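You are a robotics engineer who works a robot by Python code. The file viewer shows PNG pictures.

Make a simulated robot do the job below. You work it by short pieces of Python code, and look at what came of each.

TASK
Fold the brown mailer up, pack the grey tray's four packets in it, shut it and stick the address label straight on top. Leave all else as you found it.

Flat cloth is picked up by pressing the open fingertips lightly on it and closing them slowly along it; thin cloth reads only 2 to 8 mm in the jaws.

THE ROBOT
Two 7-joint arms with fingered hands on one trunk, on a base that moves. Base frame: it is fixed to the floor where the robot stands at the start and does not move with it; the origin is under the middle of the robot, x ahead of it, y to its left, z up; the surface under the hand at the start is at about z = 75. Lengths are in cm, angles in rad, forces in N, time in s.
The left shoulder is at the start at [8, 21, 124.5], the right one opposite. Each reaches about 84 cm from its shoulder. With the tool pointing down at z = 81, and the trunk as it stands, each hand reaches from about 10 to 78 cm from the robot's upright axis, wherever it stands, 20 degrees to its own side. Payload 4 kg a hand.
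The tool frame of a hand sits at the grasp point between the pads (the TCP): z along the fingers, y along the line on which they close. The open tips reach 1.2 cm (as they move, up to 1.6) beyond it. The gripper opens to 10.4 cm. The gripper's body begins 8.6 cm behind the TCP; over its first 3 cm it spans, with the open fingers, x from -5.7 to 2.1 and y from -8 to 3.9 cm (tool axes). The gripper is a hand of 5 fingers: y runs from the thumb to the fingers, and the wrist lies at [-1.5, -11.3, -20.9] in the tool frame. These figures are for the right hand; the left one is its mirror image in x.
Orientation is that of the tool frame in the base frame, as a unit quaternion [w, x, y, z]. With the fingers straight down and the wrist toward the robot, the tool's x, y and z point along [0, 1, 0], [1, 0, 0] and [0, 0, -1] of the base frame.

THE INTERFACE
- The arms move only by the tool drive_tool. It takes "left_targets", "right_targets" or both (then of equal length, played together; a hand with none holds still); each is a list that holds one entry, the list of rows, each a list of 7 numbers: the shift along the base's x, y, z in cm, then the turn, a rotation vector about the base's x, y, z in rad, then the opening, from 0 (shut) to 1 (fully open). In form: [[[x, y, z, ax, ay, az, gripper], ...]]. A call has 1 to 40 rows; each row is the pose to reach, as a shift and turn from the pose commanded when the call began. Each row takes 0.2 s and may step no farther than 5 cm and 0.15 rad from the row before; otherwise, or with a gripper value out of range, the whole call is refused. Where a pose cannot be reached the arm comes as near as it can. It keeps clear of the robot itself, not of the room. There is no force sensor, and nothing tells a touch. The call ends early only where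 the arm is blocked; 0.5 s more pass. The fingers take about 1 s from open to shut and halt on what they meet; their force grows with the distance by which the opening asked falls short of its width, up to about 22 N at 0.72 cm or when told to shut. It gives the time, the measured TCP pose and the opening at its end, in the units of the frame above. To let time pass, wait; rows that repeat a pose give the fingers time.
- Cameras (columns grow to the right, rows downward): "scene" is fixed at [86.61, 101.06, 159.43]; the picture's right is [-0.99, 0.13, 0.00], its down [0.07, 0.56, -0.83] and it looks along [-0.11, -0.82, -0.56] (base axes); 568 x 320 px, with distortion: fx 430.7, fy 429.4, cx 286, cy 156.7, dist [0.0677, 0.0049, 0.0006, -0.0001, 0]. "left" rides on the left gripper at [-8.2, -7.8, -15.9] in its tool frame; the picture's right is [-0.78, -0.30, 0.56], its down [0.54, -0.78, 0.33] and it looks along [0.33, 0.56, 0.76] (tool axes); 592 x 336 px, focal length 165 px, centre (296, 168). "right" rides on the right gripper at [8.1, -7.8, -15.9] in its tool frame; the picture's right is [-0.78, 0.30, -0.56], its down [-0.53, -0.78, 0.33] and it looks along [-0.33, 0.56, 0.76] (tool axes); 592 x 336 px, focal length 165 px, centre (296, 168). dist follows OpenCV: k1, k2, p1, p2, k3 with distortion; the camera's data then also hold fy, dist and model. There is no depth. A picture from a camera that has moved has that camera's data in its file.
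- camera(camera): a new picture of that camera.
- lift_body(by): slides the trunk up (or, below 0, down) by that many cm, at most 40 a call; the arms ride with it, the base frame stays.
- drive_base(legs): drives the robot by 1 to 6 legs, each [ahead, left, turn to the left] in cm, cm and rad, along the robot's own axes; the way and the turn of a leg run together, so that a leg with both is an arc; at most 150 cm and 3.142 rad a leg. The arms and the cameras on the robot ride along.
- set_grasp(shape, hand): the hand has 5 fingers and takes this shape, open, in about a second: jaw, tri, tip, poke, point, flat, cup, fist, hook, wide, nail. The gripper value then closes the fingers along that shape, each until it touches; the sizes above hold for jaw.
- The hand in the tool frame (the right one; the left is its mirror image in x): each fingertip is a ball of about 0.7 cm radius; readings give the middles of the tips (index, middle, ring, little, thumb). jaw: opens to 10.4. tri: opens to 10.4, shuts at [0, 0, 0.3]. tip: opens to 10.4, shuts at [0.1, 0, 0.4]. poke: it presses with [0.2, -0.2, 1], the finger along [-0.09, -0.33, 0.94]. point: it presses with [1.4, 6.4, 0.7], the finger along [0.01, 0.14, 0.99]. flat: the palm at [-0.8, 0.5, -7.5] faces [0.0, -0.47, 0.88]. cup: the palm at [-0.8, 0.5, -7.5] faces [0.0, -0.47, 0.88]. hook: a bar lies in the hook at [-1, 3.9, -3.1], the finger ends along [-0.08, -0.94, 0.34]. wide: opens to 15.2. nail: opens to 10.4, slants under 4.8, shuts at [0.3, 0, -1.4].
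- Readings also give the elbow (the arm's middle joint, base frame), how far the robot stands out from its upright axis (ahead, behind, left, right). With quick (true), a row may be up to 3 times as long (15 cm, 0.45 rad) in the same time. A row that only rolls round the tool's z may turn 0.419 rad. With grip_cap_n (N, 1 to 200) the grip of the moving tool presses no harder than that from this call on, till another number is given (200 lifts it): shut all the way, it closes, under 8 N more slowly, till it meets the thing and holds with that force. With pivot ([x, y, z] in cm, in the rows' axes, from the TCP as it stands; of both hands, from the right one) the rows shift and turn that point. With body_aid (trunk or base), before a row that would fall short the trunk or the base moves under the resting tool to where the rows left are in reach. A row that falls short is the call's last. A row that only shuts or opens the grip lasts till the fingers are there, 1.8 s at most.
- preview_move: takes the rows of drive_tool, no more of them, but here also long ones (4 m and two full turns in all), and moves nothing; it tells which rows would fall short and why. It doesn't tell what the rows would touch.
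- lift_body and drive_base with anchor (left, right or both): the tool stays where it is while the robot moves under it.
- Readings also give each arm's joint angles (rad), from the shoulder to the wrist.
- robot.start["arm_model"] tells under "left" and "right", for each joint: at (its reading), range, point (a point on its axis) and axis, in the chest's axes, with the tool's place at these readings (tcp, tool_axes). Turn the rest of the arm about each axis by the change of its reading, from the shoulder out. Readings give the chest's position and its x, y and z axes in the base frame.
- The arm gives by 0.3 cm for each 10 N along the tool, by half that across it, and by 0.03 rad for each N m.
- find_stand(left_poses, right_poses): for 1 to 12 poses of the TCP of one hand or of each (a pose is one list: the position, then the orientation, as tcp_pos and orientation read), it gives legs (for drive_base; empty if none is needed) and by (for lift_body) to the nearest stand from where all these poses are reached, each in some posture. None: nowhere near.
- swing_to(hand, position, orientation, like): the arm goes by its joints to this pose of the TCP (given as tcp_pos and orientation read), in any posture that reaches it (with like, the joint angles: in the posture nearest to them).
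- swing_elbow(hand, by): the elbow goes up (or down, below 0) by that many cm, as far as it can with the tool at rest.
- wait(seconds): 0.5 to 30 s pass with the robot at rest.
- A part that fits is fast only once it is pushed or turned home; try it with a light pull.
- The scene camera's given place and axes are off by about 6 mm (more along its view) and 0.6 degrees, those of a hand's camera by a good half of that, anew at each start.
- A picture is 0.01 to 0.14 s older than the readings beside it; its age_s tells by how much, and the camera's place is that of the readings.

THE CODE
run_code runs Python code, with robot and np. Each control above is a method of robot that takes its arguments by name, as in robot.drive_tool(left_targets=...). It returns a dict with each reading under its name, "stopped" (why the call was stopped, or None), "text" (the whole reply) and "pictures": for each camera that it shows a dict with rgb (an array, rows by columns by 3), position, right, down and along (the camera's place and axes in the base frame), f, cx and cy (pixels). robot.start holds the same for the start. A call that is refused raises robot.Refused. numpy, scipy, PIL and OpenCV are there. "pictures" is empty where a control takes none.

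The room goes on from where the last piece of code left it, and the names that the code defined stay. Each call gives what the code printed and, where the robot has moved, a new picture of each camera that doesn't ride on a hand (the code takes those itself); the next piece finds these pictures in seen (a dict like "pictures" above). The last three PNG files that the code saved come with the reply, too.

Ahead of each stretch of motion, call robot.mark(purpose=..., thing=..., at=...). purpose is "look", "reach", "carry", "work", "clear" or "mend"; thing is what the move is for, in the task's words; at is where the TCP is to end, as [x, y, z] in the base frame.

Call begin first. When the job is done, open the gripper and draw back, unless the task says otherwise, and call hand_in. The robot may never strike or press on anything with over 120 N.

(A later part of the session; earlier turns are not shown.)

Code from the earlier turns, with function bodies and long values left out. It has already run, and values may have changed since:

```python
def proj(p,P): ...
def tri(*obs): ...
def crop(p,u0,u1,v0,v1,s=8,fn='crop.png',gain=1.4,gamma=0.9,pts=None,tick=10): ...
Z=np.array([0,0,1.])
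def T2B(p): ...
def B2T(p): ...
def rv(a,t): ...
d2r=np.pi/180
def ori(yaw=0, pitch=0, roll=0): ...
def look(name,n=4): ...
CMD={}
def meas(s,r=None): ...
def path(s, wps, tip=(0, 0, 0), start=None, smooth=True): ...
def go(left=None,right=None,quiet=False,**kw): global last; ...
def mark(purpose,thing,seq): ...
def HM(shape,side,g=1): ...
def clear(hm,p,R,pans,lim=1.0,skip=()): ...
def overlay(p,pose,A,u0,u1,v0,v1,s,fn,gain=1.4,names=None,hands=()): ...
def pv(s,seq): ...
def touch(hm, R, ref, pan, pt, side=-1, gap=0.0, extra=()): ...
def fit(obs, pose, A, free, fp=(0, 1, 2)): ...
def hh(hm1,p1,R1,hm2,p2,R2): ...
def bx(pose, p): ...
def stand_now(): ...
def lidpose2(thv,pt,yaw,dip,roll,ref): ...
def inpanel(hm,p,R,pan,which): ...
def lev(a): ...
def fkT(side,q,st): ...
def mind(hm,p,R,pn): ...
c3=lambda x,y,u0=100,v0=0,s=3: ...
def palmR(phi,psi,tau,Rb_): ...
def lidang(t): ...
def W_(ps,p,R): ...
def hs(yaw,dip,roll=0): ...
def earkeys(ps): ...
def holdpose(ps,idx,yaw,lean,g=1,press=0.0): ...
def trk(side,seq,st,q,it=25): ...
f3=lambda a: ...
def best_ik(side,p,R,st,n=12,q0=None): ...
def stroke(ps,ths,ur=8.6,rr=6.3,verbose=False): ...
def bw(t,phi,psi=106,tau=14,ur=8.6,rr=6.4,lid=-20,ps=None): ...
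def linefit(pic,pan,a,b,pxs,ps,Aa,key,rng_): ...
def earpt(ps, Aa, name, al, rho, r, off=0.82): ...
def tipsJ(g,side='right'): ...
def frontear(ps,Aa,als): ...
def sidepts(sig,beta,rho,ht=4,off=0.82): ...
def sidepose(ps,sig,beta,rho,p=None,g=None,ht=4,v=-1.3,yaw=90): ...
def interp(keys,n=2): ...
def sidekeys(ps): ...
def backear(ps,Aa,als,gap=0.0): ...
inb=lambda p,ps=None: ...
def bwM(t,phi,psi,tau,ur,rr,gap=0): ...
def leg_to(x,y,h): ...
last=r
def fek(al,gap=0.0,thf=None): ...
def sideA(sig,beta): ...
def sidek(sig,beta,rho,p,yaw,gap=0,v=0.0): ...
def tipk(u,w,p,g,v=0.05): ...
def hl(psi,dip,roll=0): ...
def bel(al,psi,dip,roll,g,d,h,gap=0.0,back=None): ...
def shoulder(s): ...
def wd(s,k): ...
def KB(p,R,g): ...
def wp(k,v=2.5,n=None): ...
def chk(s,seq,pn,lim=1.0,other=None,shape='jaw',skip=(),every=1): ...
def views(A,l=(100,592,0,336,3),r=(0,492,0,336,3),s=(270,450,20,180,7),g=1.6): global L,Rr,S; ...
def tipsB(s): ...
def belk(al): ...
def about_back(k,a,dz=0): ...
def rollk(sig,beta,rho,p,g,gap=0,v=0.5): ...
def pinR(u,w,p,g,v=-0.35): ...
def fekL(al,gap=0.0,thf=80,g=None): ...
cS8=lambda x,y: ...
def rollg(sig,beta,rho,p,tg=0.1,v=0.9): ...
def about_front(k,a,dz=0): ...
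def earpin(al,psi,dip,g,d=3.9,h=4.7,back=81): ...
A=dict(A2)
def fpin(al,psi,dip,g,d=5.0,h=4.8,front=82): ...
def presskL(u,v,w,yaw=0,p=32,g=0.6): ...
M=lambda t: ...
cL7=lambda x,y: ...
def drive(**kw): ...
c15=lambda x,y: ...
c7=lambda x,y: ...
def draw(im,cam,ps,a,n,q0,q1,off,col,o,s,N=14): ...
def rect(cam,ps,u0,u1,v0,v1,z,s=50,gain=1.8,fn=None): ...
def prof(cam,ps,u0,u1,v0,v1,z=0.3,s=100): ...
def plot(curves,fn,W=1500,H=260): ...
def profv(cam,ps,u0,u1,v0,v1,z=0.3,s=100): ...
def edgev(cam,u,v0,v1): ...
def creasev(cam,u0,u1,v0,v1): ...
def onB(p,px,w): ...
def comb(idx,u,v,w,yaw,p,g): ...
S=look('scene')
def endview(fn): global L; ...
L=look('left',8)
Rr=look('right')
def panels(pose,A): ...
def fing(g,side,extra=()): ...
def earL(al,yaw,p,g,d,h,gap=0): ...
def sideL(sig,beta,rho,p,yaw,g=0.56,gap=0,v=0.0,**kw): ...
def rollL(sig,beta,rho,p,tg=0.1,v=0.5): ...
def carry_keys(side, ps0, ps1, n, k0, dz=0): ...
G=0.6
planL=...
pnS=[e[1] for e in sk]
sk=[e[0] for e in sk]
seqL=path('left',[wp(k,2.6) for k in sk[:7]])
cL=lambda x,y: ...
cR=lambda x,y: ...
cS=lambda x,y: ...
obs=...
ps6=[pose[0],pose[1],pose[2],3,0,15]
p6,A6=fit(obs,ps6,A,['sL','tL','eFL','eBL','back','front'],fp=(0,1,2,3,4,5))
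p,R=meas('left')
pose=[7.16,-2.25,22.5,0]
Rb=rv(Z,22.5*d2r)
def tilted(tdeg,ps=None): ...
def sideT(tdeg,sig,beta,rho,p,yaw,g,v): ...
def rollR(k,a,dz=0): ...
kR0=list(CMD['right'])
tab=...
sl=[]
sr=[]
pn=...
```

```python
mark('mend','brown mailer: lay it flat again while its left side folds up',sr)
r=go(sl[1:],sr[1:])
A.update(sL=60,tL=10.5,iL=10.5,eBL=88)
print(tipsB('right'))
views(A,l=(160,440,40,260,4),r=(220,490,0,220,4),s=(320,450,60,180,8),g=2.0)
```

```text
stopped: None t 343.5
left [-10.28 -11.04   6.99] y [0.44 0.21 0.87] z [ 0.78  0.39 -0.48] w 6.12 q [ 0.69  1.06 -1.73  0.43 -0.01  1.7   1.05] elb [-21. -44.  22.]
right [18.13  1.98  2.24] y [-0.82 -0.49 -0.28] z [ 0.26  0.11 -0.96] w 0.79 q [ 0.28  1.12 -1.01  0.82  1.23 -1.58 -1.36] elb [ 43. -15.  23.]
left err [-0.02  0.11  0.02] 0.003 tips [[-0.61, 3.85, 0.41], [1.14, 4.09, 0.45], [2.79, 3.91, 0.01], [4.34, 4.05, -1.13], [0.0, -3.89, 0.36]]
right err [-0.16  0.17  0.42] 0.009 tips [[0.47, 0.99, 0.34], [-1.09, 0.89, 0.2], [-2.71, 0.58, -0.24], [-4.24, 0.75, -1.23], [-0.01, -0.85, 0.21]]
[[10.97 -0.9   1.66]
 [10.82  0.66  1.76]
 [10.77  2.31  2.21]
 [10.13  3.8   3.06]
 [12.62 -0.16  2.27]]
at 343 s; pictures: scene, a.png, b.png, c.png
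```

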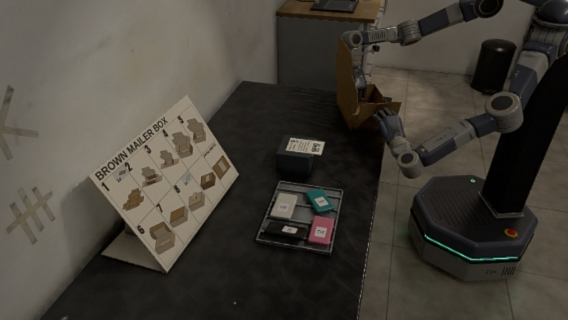

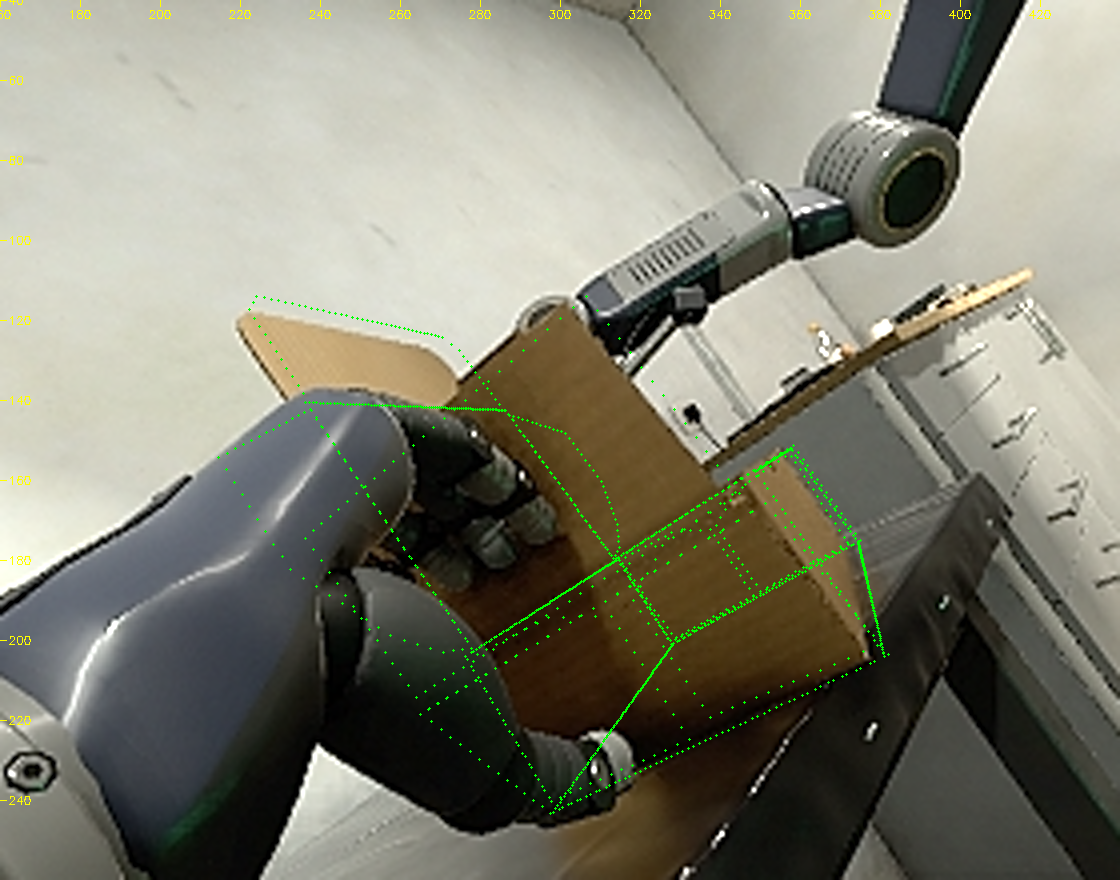

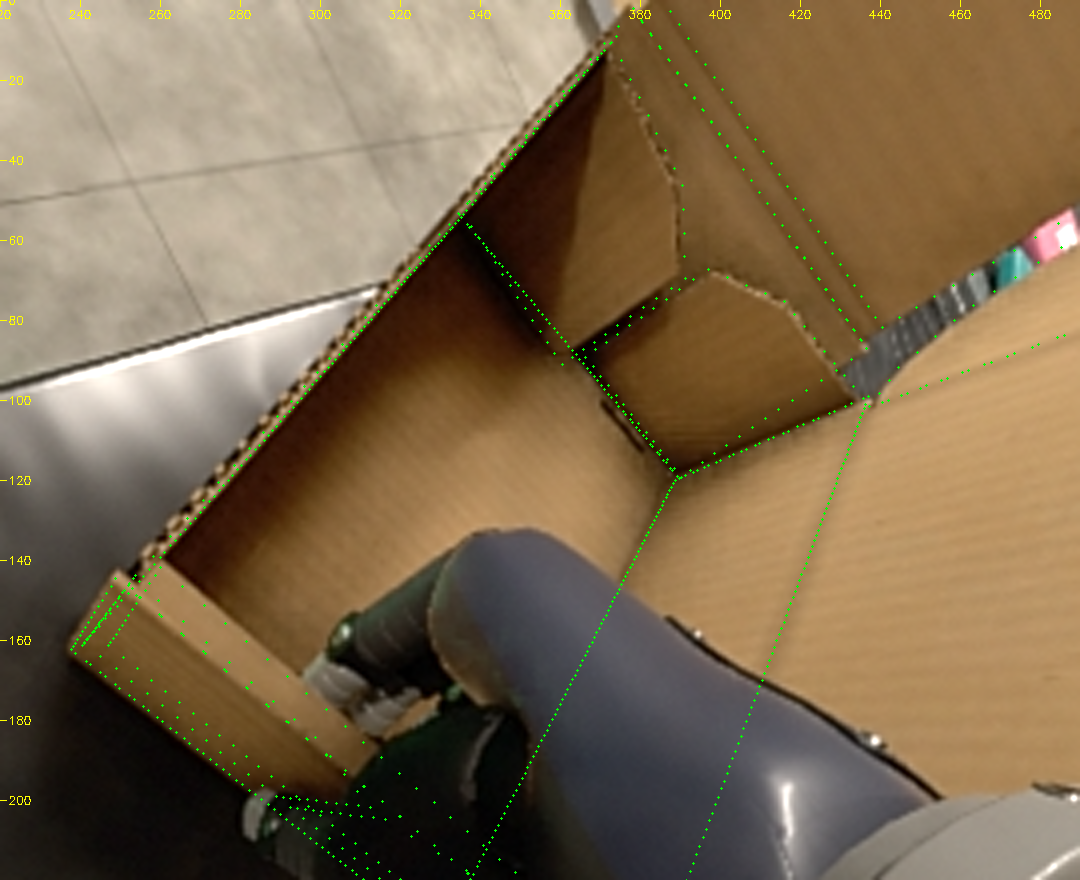

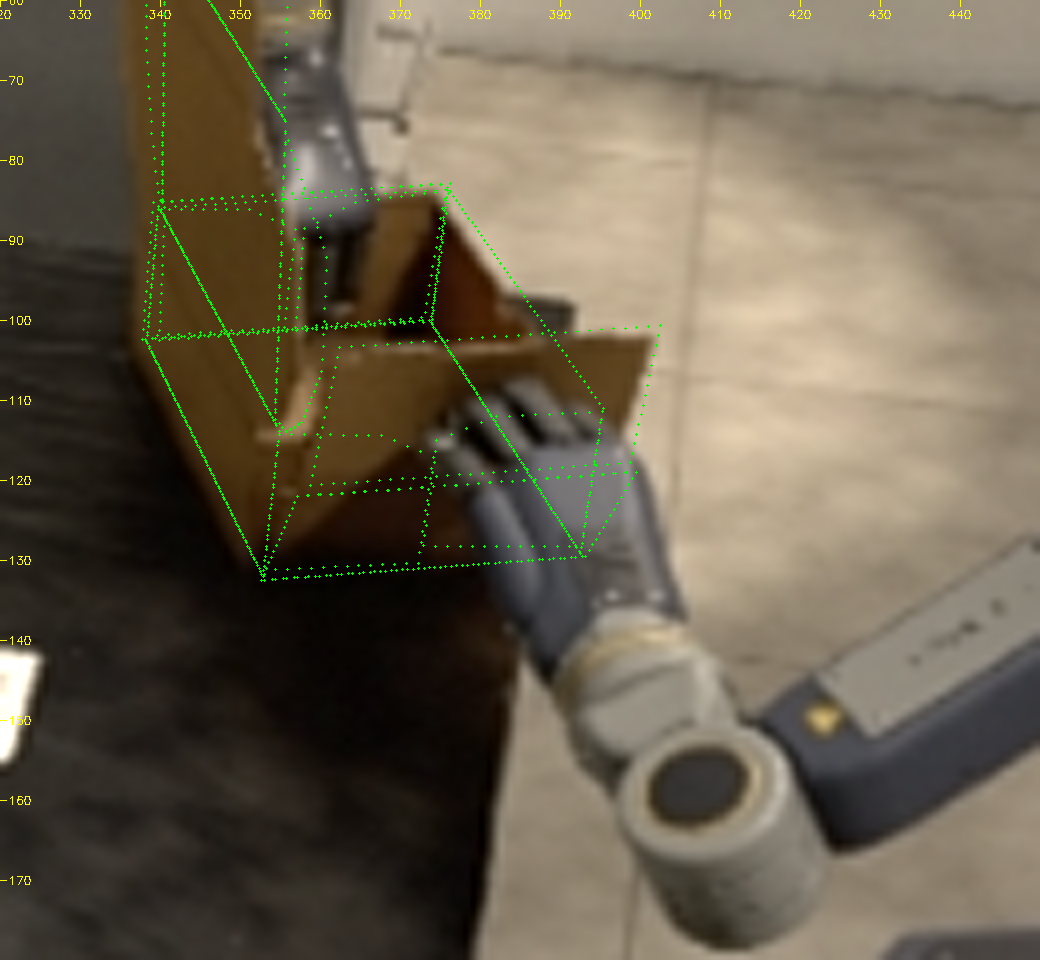

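```python
cL=lambda x,y:(160+x/4,40+y/4);cR=lambda x,y:(220+x/4,y/4);cS=lambda x,y:(320+x/8,60+y/8)
obs=[(L,'iL',(-28.15,-7.05),cL(570,305)),(L,'sL',(-19.9,-7.75),cL(742,490)),(L,'sL',(-12.1,-7.75),cL(870,657)),(L,'sR',(19.9,-7.75),cL(783,448)),
(Rr,'sR',(19.9,-7.75),cR(119,571)),(Rr,'sR',(12.1,-7.75),cR(70,650)),(Rr,'front',(-11.8,-15.33),cR(608,45)),(Rr,'base',(-11.8,7.6),cR(678,476)),(Rr,'back',(-11.8,15.33),cR(862,402)),(Rr,'eBL',(-19.1,13.6),cR(712,270)),(Rr,'eFL',(-19.1,-13.6),cR(678,275)),(Rr,'eFL',(-16.55,-14.88),cR(678,190)),(Rr,'sL',(-19.9,7.75),cR(862,350)),
(S,'iL',(-28.15,7.05),cS(335,352)),(S,'iL',(-28.15,-7.05),cS(655,337)),(S,'sL',(-12.1,7.75),cS(250,565)),(S,'sR',(19.9,-7.75),cS(440,198))]
p6,A6=fit(obs,tilted(0.5),A,['sL','iL','eFL','eBL'],fp=(0,1,2,3,5))
pose=[float(p6[0]),float(p6[1]),float(p6[2]),0];Rb=rv(Z,pose[2]*d2r);A.update(eFL=A6['eFL'],eBL=A6['eBL'])
pn=panels(p6,A6);p,R=meas('left')
print(np.array([(-q[0]-20.6,q[1],q[2]) for q in ((p+np.array(last['left_fingertips'])@R.T-pn['iL'][1])@pn['iL'][0])]).round(1))
def rollL2(sig,beta,rho,p,yaw,tg,v,gmin=0):
    g=0.5
    for i in range(6):
        k,pn=sideL(sig,beta,rho,p,yaw,g,v=v);Rp,t,_=pn['sL'];d=-((k[0]+k[1]@tipsJ(g,'left')[4]-t)@Rp)[2]-0.85
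        g=float(np.clip(g+(tg-d)/10.4/np.cos(p*d2r),gmin,1))
    return sideL(sig,beta,rho,p,yaw,g,v=v)
tab=[(69,24,3.2,61,-87,.9,-0.2,.6),(77,28,3.6,61,-88,.9,0,.6),(84,33,3.9,60,-89,.9,0.1,.6),(89,41,4.1,58,-90,.9,0.2,.6),(90,53,4.3,54,-90,.8,0.3,.6),(90,66,4.4,49,-90,.8,0.3,.6),(90,79,4.5,42,-90,.8,0.3,.6),(90,91,4.6,35,-90,.8,0.3,.5),(90,103,4.6,28,-90,.8,0.3,.4),(90,114,4.6,22,-90,.7,0.3,0)]
rk=[rollL2(*a) for a in tab];pnK=[e[1] for e in rk];rk=[e[0] for e in rk]
hR=(HM('jaw','right',0.06),*meas('right'))
for a,k,pn in zip(tab,rk,pnK): print(a[:2],round(k[2],2),inb(k[0]+k[1]@tipsJ(k[2],'left')[1]).round(1),inb(k[0]+k[1]@tipsJ(k[2],'left')[4]).round(1),clear(HM('jaw','left',k[2]),k[0],k[1],pn,1.3),hh(HM('jaw','left',k[2]),k[0],k[1],*hR))
print(pv('left',rk))
```

```text
pose [ 7.14e+00 -2.17e+00  2.21e+01 -1.00e-02  0.00e+00 -2.60e-01] {'sL': np.float64(66.0), 'iL': np.float64(-7.5), 'eFL': np.float64(101.2), 'eBL': np.float64(85.8)} res [ 0.9 -1.4  3.8  1.7  3.9  0.5  2.6 -0.7  0.1  0.9  0.6 -0.4  2.8 -0.7
 -0.7  2.   1.7 -0.3  0.1  0.   1.6  2.4  1.   0.4  2.9  2.4  0.6  0.8
  0.9  0.   0.9  2.   1.3 -1.8]
[[ 2.8 -2.1 -0.8]
 [ 2.9 -0.4 -0.7]
 [ 3.2  1.3 -1.2]
 [ 4.2  2.7 -2. ]
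 [-2.1 -1.8 -6.8]]
(69, 24) 0.6 [-15.7  -0.2  11.4] [-19.5  -1.5   4.7] ['iL-index 0.0'] middle/middle 20.7
(77, 28) 0.6 [-13.7  -0.   12.1] [-17.6  -1.2   5.4] ['iL-middle 0.0'] middle/middle 18.9
(84, 33) 0.6 [-11.7   0.1  12.4] [-15.7  -1.1   5.8] ['iL-middle 0.0'] middle/middle 17.0
(89, 41) 0.6 [-10.    0.2  12.3] [-14.2  -0.9   5.8] ['sL-thumb 1.2', 'iL-middle 0.0'] middle/palm 15.3
(90, 53) 0.64 [-8.8  0.3 11.8] [-13.7  -0.8   5.3] ['sL-thumb 0.8', 'iL-middle 0.0'] middle/middle 14.1
(90, 66) 0.68 [-8.   0.3 11.1] [-13.7  -0.8   4.8] ['sL-thumb 0.8', 'iL-middle 0.0'] middle/middle 13.1
(90, 79) 0.66 [-7.4  0.3 10.2] [-13.7  -0.8   4.7] ['sL-thumb 0.8', 'iL-middle 0.0'] middle/middle 12.3
(90, 91) 0.64 [-7.   0.3  9.2] [-13.7  -0.8   4.6] ['sL-thumb 0.8', 'iL-middle 0.0'] middle/middle 11.7
(90, 103) 0.6 [-6.9  0.3  8.1] [-13.7  -0.8   4.7] ['sL-thumb 0.8', 'iL-middle 0.0'] middle/middle 11.4
(90, 114) 0.54 [-7.   0.3  7.2] [-13.6  -0.8   4.7] ['sL-thumb 0.7', 'iL-middle 0.0'] middle/middle 11.0
every row is in reach
at 343 s; pictures: scene
```

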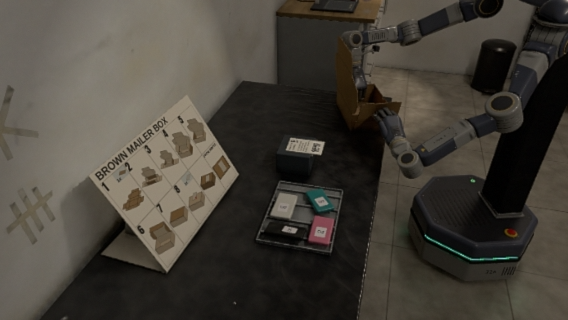

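```python
mark('work','left side wall: raise it and roll its inner wall over',rk[:7])
r=go(rk[:7],None)
A.update(sL=90,tL=39.5,iL=39.5,eBL=90)
print(tipsB('left'))
views(A,l=(180,460,60,300,4),r=(220,490,0,220,4),s=(320,450,60,180,8),g=2.0)
```

```text
stopped: None t 345.4
left [-2.46 -6.88  7.68] y [0.69 0.28 0.67] z [ 0.62  0.25 -0.74] w 6.88 q [ 0.65  1.25 -1.85  0.8  -0.12  1.26  1.18] elb [-22. -41.  28.]
right [18.17  2.    2.23] y [-0.83 -0.49 -0.27] z [ 0.25  0.11 -0.96] w 0.79 q [ 0.28  1.12 -1.01  0.82  1.23 -1.58 -1.36] elb [ 43. -15.  23.]
left err [0.06 0.08 0.01] 0.005 tips [[-0.62, 4.24, 0.48], [1.28, 4.5, 0.36], [2.81, 4.24, -0.02], [4.2, 4.02, -1.25], [-0.02, -4.21, 0.25]]
right err [-0.12  0.19  0.41] 0.009 tips [[0.47, 0.99, 0.34], [-1.09, 0.89, 0.2], [-2.68, 0.75, -0.15], [-4.24, 0.75, -1.23], [-0.01, -0.85, 0.21]]
[[ -7.2   -1.36  10.17]
 [ -7.09   0.54  10.44]
 [ -7.55   2.07  10.54]
 [ -8.54   3.46  11.31]
 [-13.62  -0.78   4.67]]
at 345 s; pictures: scene, a.png, b.png, c.png
```

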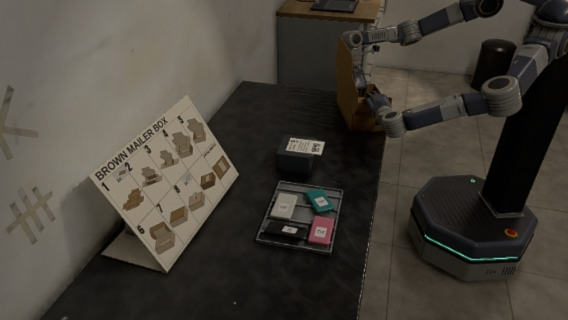

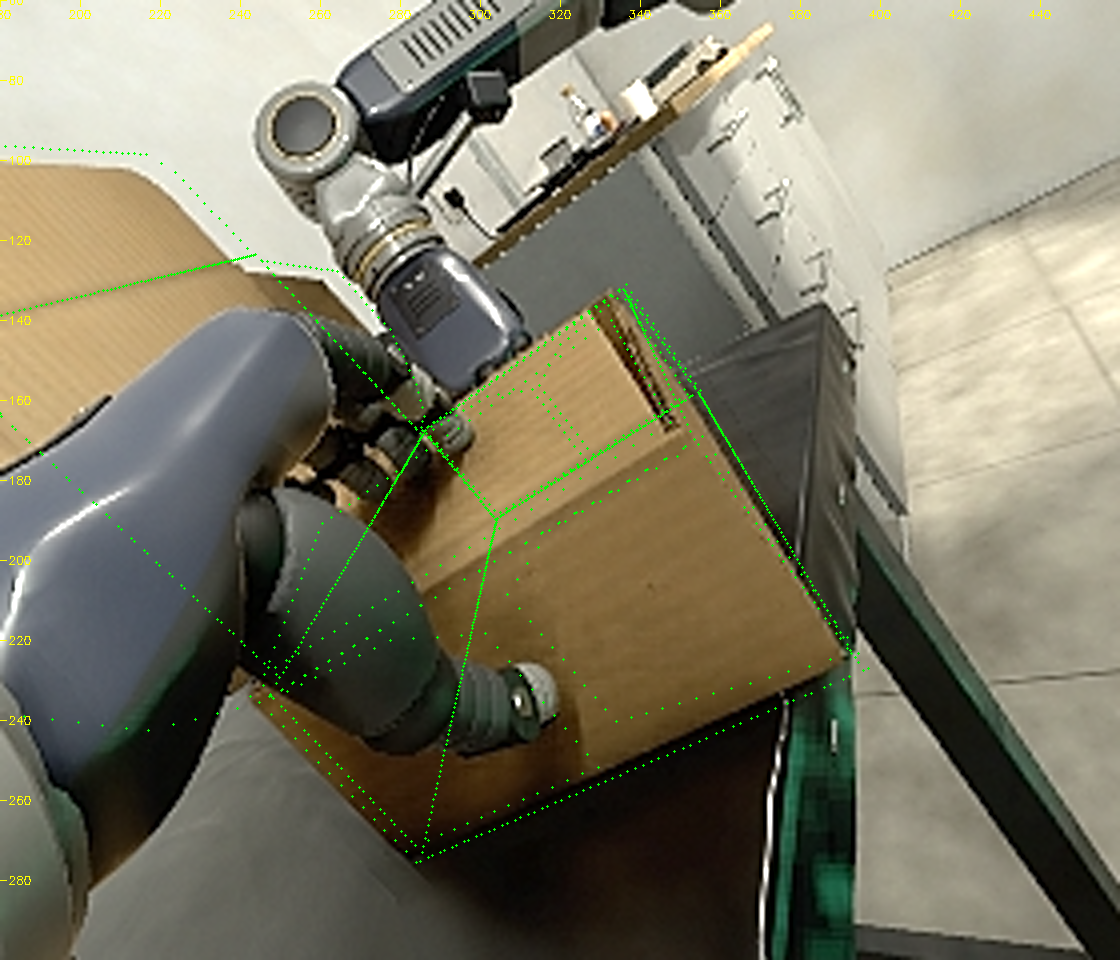

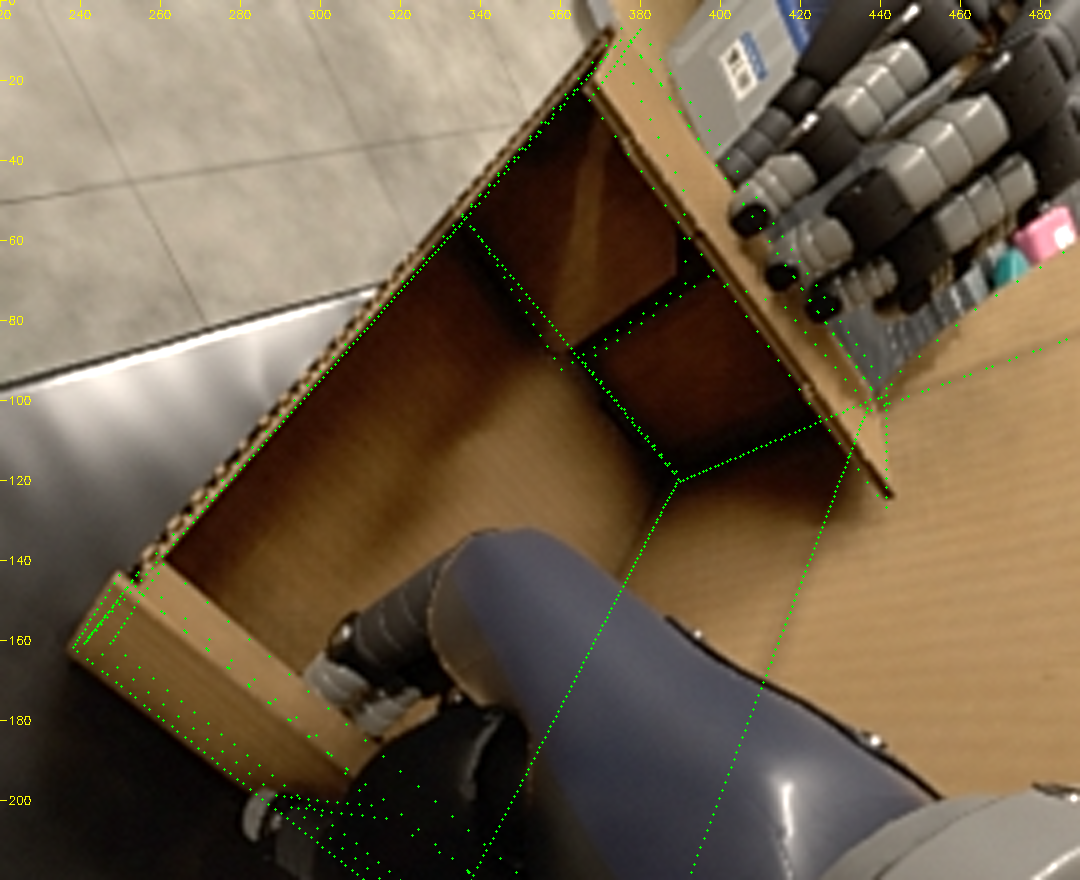

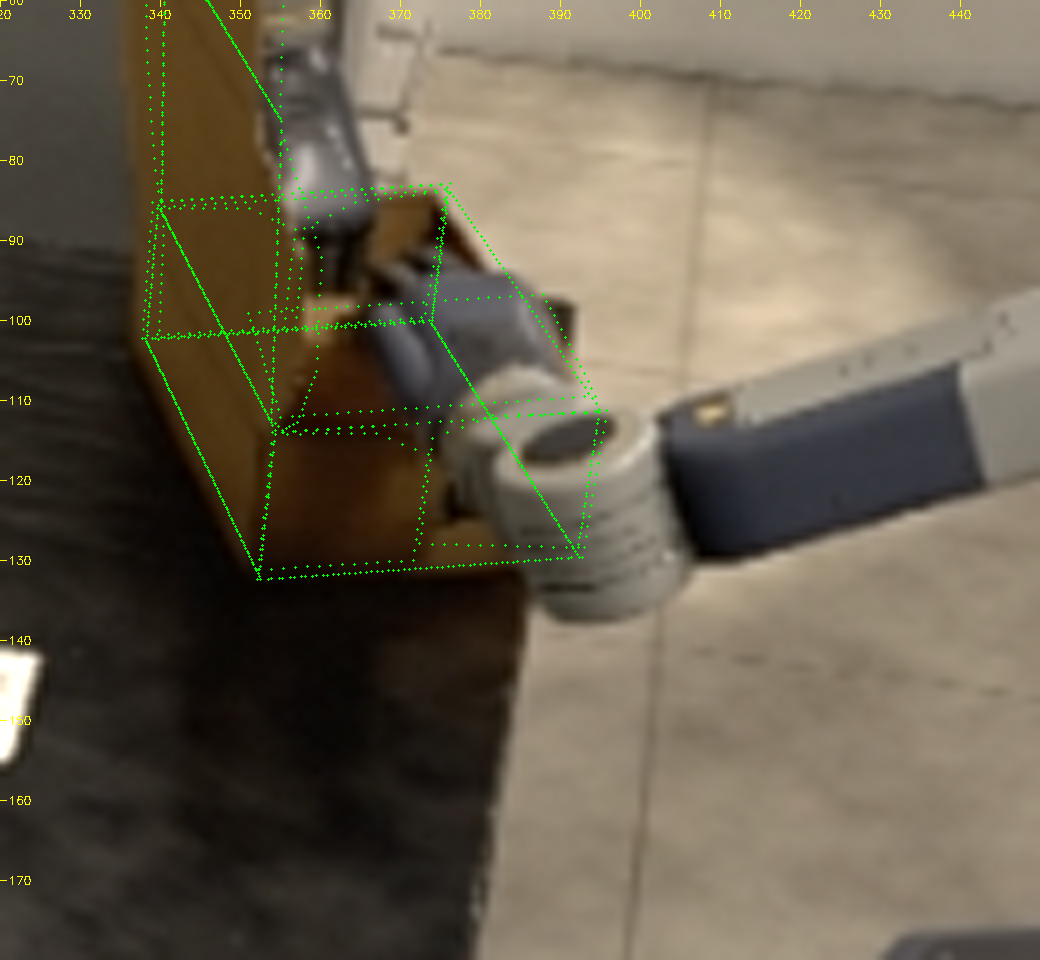

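```python
cL=lambda x,y:(180+x/4,60+y/4);cR=lambda x,y:(220+x/4,y/4)
for nm,a,b in (('inner end front',cL(587,308),cR(585,88)),('strip front',cL(668,432),cR(622,28))):
    X,e=tri((L,*a),(Rr,*b));print(nm,inb(B2T(X)).round(2),e)
obs=[(L,'iL',(-28.15,-7.05),cL(587,308)),(L,'sL',(-19.9,-7.75),cL(683,432)),(L,'sL',(-12.1,-7.75),cL(846,655)),(L,'sL',(-12.1,7.75),cL(412,852)),(L,'sR',(19.9,-7.75),cL(614,288)),(L,'sL',(-19.9,7.75),cL(243,688)),
(Rr,'sR',(19.9,-7.75),cR(119,571)),(Rr,'sR',(12.1,-7.75),cR(68,650)),(Rr,'front',(-11.8,-15.33),cR(610,32)),(Rr,'iL',(-28.15,-7.05),cR(585,88)),(Rr,'iL',(-28.15,7.05),cR(890,497))]
p6,A6=fit(obs,tilted(0.3),A,['sL','iL'],fp=(0,1,2,3,5))
p6b,A6b=fit(obs,pose,A,['sL','iL'],fp=(0,1,2))
p,R=meas('left');t=np.array(last['left_fingertips'])
for i in(0,4):print(proj(L,T2B(p+R@t[i])).round(1),proj(Rr,T2B(p+R@t[i])).round(1))
crop(L,270,400,120,250,8,'a.png',2.2)
```

```text
inner end front [-3.18 -6.94 10.57] [array([ 2.4, -1.4]), array([3.1, 3. ])]
strip front [-11.5   -7.42   8.25] [array([ 2.9, -1.6]), array([1.8, 1.9])]
pose [ 7.37 -2.04 21.95  0.43  0.   -0.45] {'sL': np.float64(89.1), 'iL': np.float64(41.4)} res [ 4.6  1.8  2.3 -1.4  2.5 -0.2 -0.3 -0.8  1.6 -2.7  2.4  1.5 -0.3  1.
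  0.4  0.4  4.7  0.5  3.5  1.3  1.9  2.7]
pose [ 7.3  -2.06 21.77  0.  ] {'sL': np.float64(90.5), 'iL': np.float64(36.5)} res [ 4.3  1.5  3.5  0.9  4.1  2.8  1.   1.2  3.1 -0.9  4.7  2.2 -1.7  2.3
  0.2  0.3  2.6  3.4  3.5  1.5  2.1  3.5]
[296.3 169. ] [411.3  55.2]
[315.4 235. ] [388.3  63.7]
at 345 s; pictures: a.png
```

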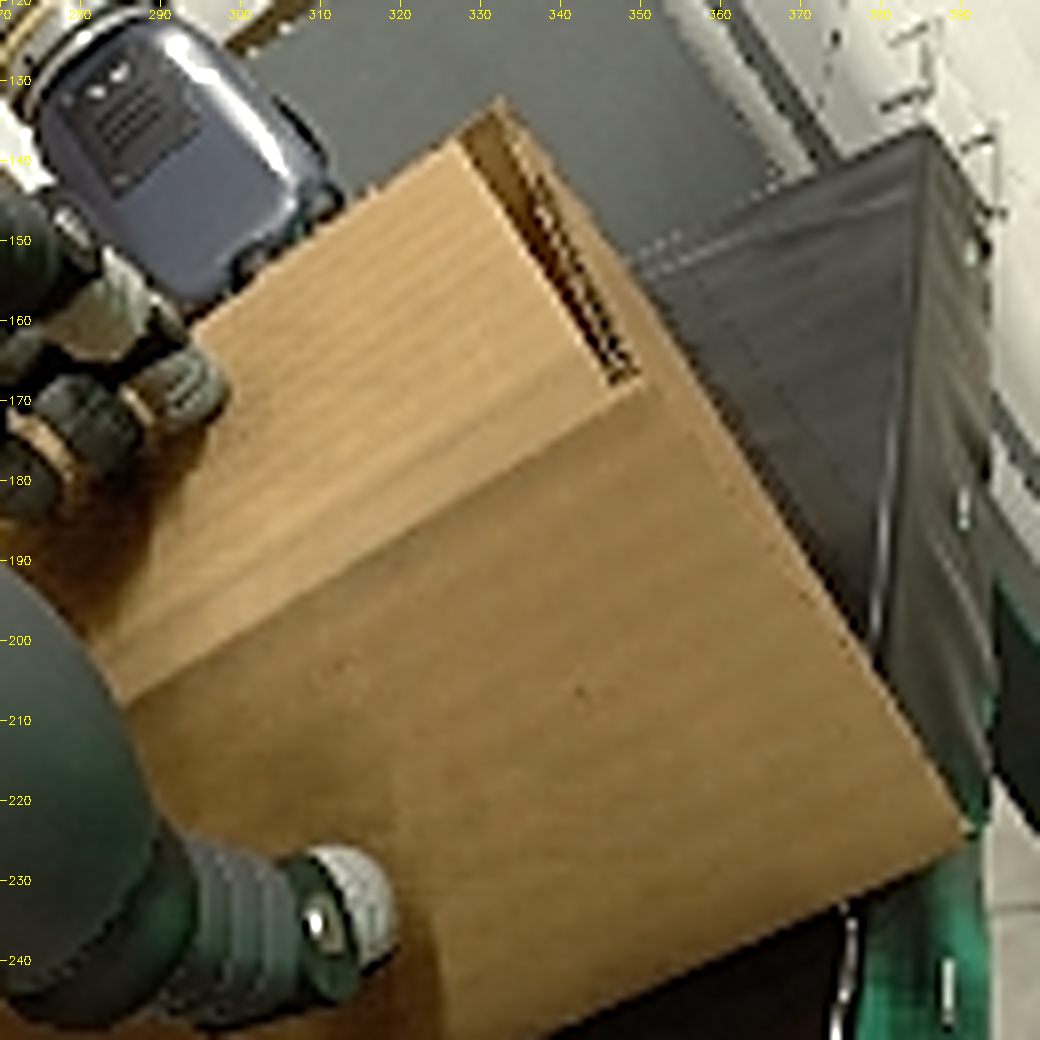

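```python
pose=[7.3,-2.08,21.8,0];Rb=rv(Z,pose[2]*d2r)
def rollL3(sig,beta,rho,p,tg,v,gmin=0):
    t_=min(beta*0.7,88);g=0.5
    for i in range(6):
        k,pn=sideL(sig,beta,rho,p,-90,g,v=v,tL=t_,iL=beta-t_);Rp,t,_=pn['sL'];d=-((k[0]+k[1]@tipsJ(g,'left')[4]-t)@Rp)[2]-0.85
        g=float(np.clip(g+(tg-d)/10.4/np.cos(p*d2r),gmin,1))
    return sideL(sig,beta,rho,p,-90,g,v=v,tL=t_,iL=beta-t_)
tab=[(90,89,4.5,35,.8,0.3,.5),(90,101,4.5,28,.8,0.2,.4),(90,112,4.5,22,.7,0.1),(90,122,4.5,17,.45,0),(90,131,4.6,14,.15,-0.1),(90,139,4.7,11,0,-0.2),(90,148,4.8,8,0,-0.3),(90,157,5.0,5,0,-0.3)]
rk=[rollL3(*a) for a in tab];pnK=[e[1] for e in rk];rk=[e[0] for e in rk]
for a,k,pn in zip(tab,rk,pnK): print(a[:2],round(k[2],2),inb(k[0]+k[1]@tipsJ(k[2],'left')[1]).round(1),inb(k[0]+k[1]@tipsJ(k[2],'left')[4]).round(1),clear(HM('jaw','left',k[2]),k[0],k[1],pn,1.3),hh(HM('jaw','left',k[2]),k[0],k[1],*hR))
t=pv('left',rk);print(t);assert t.startswith('every')
mark('work','left inner wall: roll it down',rk)
r=go(rk,None,grip_cap_n=12)
A.update(tL=88,iL=69,eFL=95)
print(tipsB('left'))
views(A,l=(220,440,80,300,5),r=(300,490,0,170,6),s=(320,450,60,180,8),g=2.0)
```

```text
(90, 89) 0.64 [-7.   0.3  9.2] [-13.7  -0.8   4.6] ['sL-thumb 0.8', 'iL-middle 0.0'] middle/middle 11.6
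(90, 101) 0.6 [-6.9  0.2  8.1] [-13.7  -0.9   4.6] ['sL-thumb 0.8', 'iL-middle 0.0'] middle/middle 11.2
(90, 112) 0.55 [-6.9  0.1  7.2] [-13.6  -1.    4.6] ['sL-thumb 0.7', 'iL-middle 0.0'] middle/middle 10.8
(90, 122) 0.48 [-7.2 -0.   6.3] [-13.4  -1.1   4.6] ['eFL-thumb 1.1', 'sL-thumb 0.5', 'tL-thumb 1.2', 'iL-middle 0.0'] middle/middle 10.6
(90, 131) 0.42 [-7.4 -0.1  5.6] [-13.1  -1.2   4.3] ['eFL-thumb 0.8', 'sL-thumb 0.2', 'tL-thumb 0.9', 'iL-middle 0.0'] middle/middle 10.4
(90, 139) 0.37 [-7.7 -0.2  5. ] [-12.9  -1.3   4.1] ['eFL-thumb 0.7', 'eBL-thumb 1.3', 'sL-thumb 0.0', 'tL-thumb 0.7', 'iL-middle 0.0'] middle/middle 10.3
(90, 148) 0.32 [-8.2 -0.3  4.3] [-12.9  -1.4   3.8] ['eFL-thumb 0.7', 'sL-thumb 0.0', 'tL-thumb 0.6', 'iL-middle 0.0'] middle/middle 10.4
(90, 157) 0.27 [-8.7 -0.3  3.7] [-12.9  -1.4   3.4] ['eFL-thumb 0.7', 'sL-thumb 0.0', 'tL-thumb 0.6', 'iL-middle 0.0'] middle/middle 10.6
every row is in reach
stopped: None t 347.5
left [-2.09 -7.26  3.89] y [0.93 0.37 0.08] z [ 0.08  0.03 -1.  ] w 3.97 q [ 0.48  1.61 -2.18  1.06 -0.34  0.87  1.57] elb [-20. -36.  39.]
right [18.21  2.03  2.32] y [-0.83 -0.49 -0.27] z [ 0.25  0.11 -0.96] w 0.74 q [ 0.28  1.12 -1.01  0.82  1.24 -1.58 -1.35] elb [ 43. -15.  23.]
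left err [ 0.12  0.13 -0.02] 0.004 tips [[-0.64, 2.81, 0.39], [1.09, 2.96, 0.45], [2.81, 2.89, 0.16], [4.19, 2.67, -1.23], [-0.02, -2.18, 0.23]]
right err [-0.08  0.22  0.5 ] 0.009 tips [[0.55, 1.1, 0.32], [-1.17, 1.0, 0.29], [-2.68, 0.75, -0.15], [-4.24, 0.75, -1.23], [-0.01, -0.85, 0.21]]
[[ -7.81  -1.97   3.74]
 [ -7.65  -0.24   3.69]
 [ -7.74   1.48   3.98]
 [ -8.08   2.86   5.35]
 [-12.79  -1.34   3.48]]
at 348 s; pictures: scene, a.png, b.png, c.png
```

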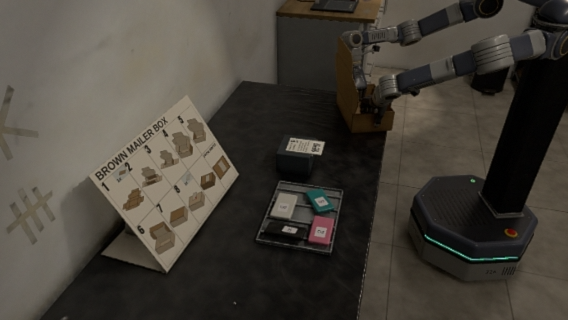

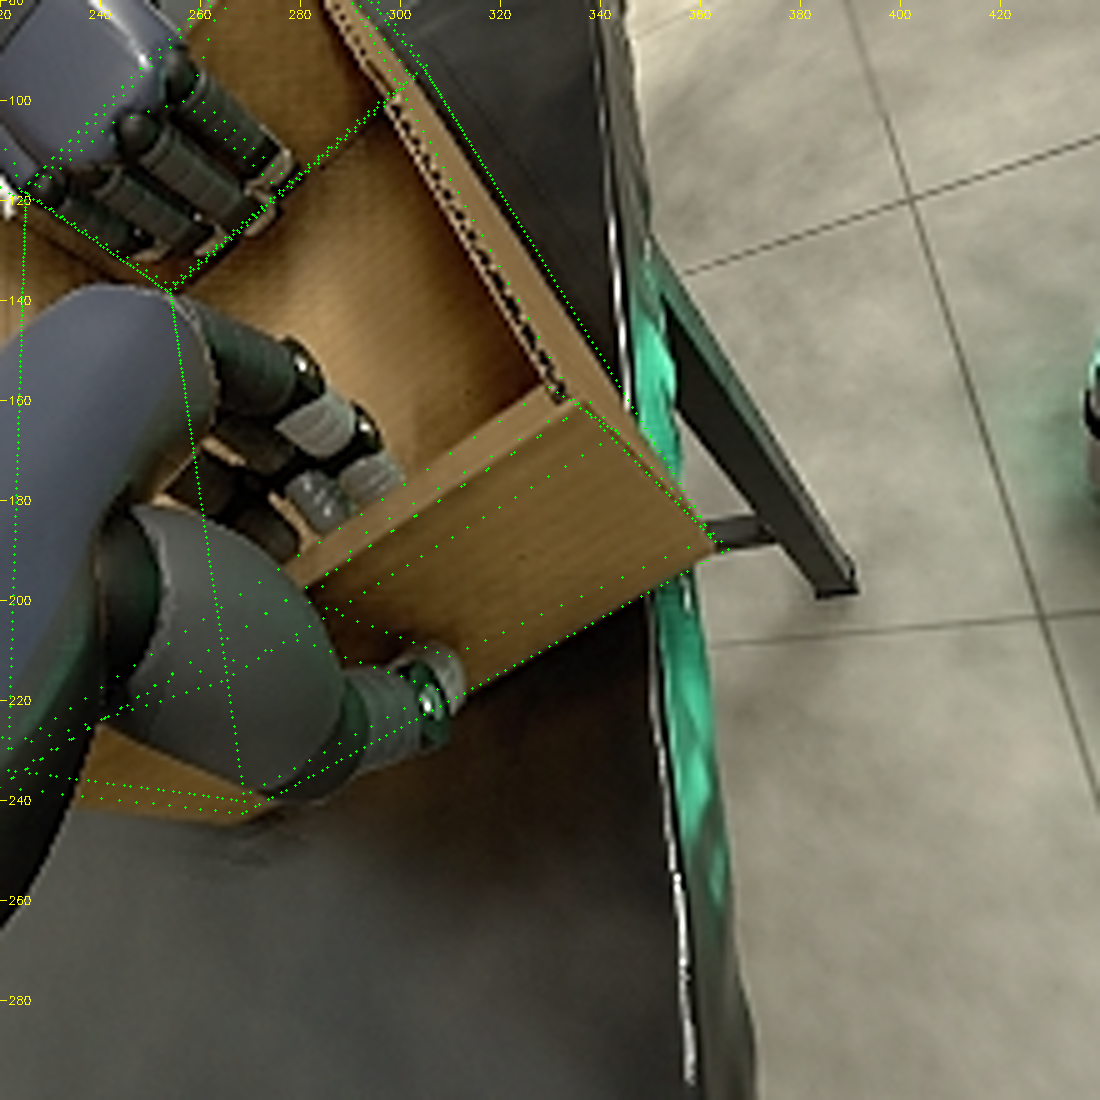

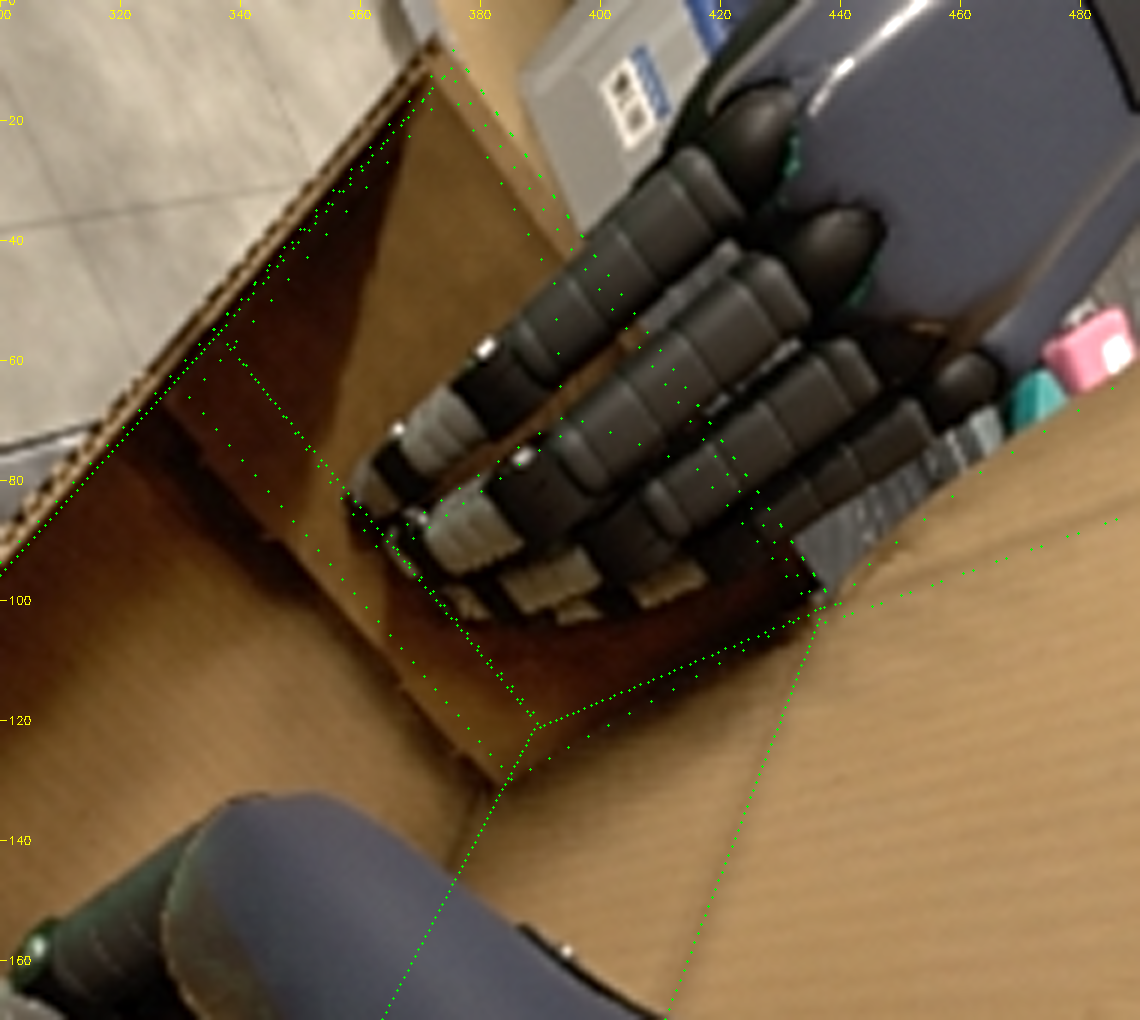

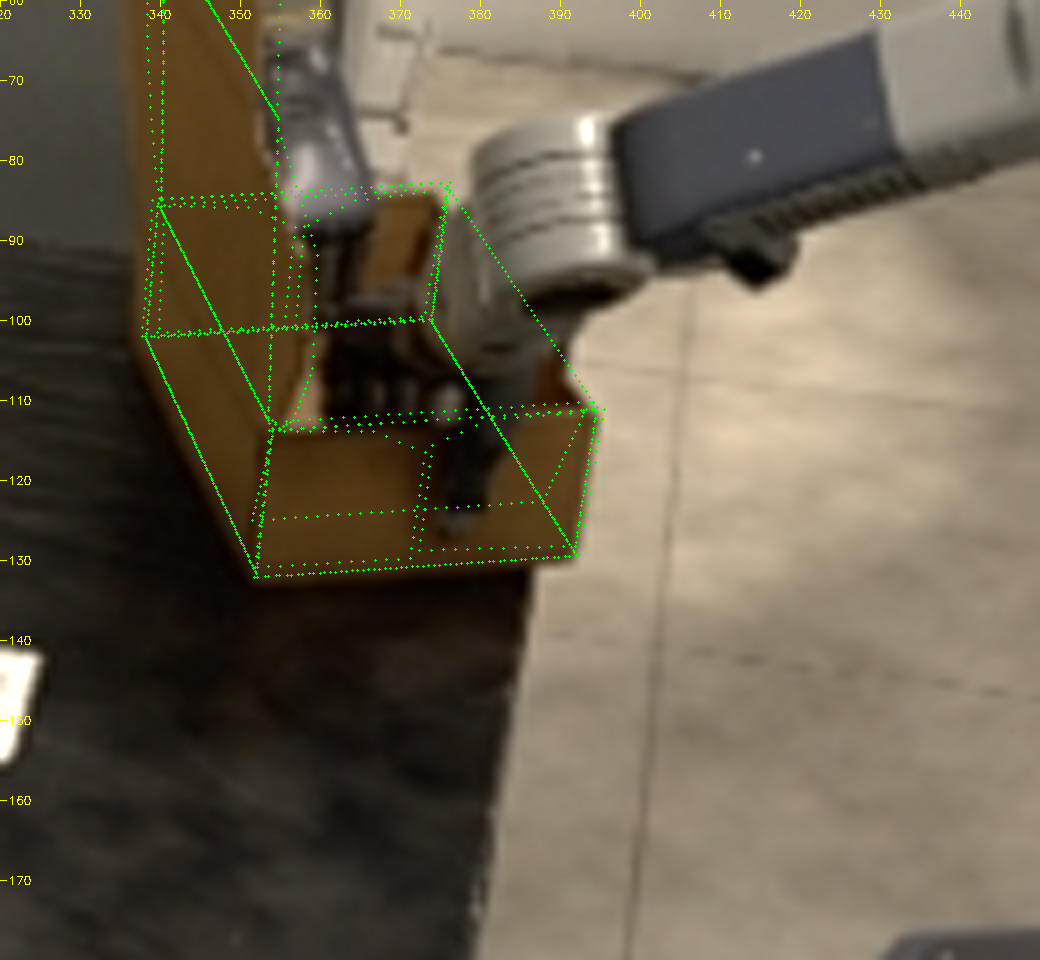

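```python
L=look('left',8);Rr=look('right',8)
crop(L,305,350,140,185,22,'a.png',2.0);crop(Rr,345,405,0,60,17,'b.png',2.4);crop(Rr,310,400,50,140,11,'c.png',3.5)
cL=lambda x,y:(220+x/5,80+y/5);cR=lambda x,y:(300+x/6,y/6)
for t_ in (40,60,75,90):
    obs=[(Rr,'iL',(-28.15,-7.05),cR(160,400)),(Rr,'iL',(-28.15,7.05),cR(505,792))]
    fit(obs,pose,{**A,'tL':t_,'iL':147-t_},['iL'],fp=())
```

```text
pose [ 7.3  -2.08 21.8   0.  ] {'iL': np.float64(108.1)} res [ 7.1 -2.7  5.7 -1. ]
pose [ 7.3  -2.08 21.8   0.  ] {'iL': np.float64(88.8)} res [ 5.9 -1.3  4.2 -0.3]
pose [ 7.3  -2.08 21.8   0.  ] {'iL': np.float64(74.4)} res [ 5.  -0.4  3.1  0.1]
pose [ 7.3  -2.08 21.8   0.  ] {'iL': np.float64(60.1)} res [4.3 0.5 2.  0.3]
at 349 s; pictures: a.png, b.png, c.png
```

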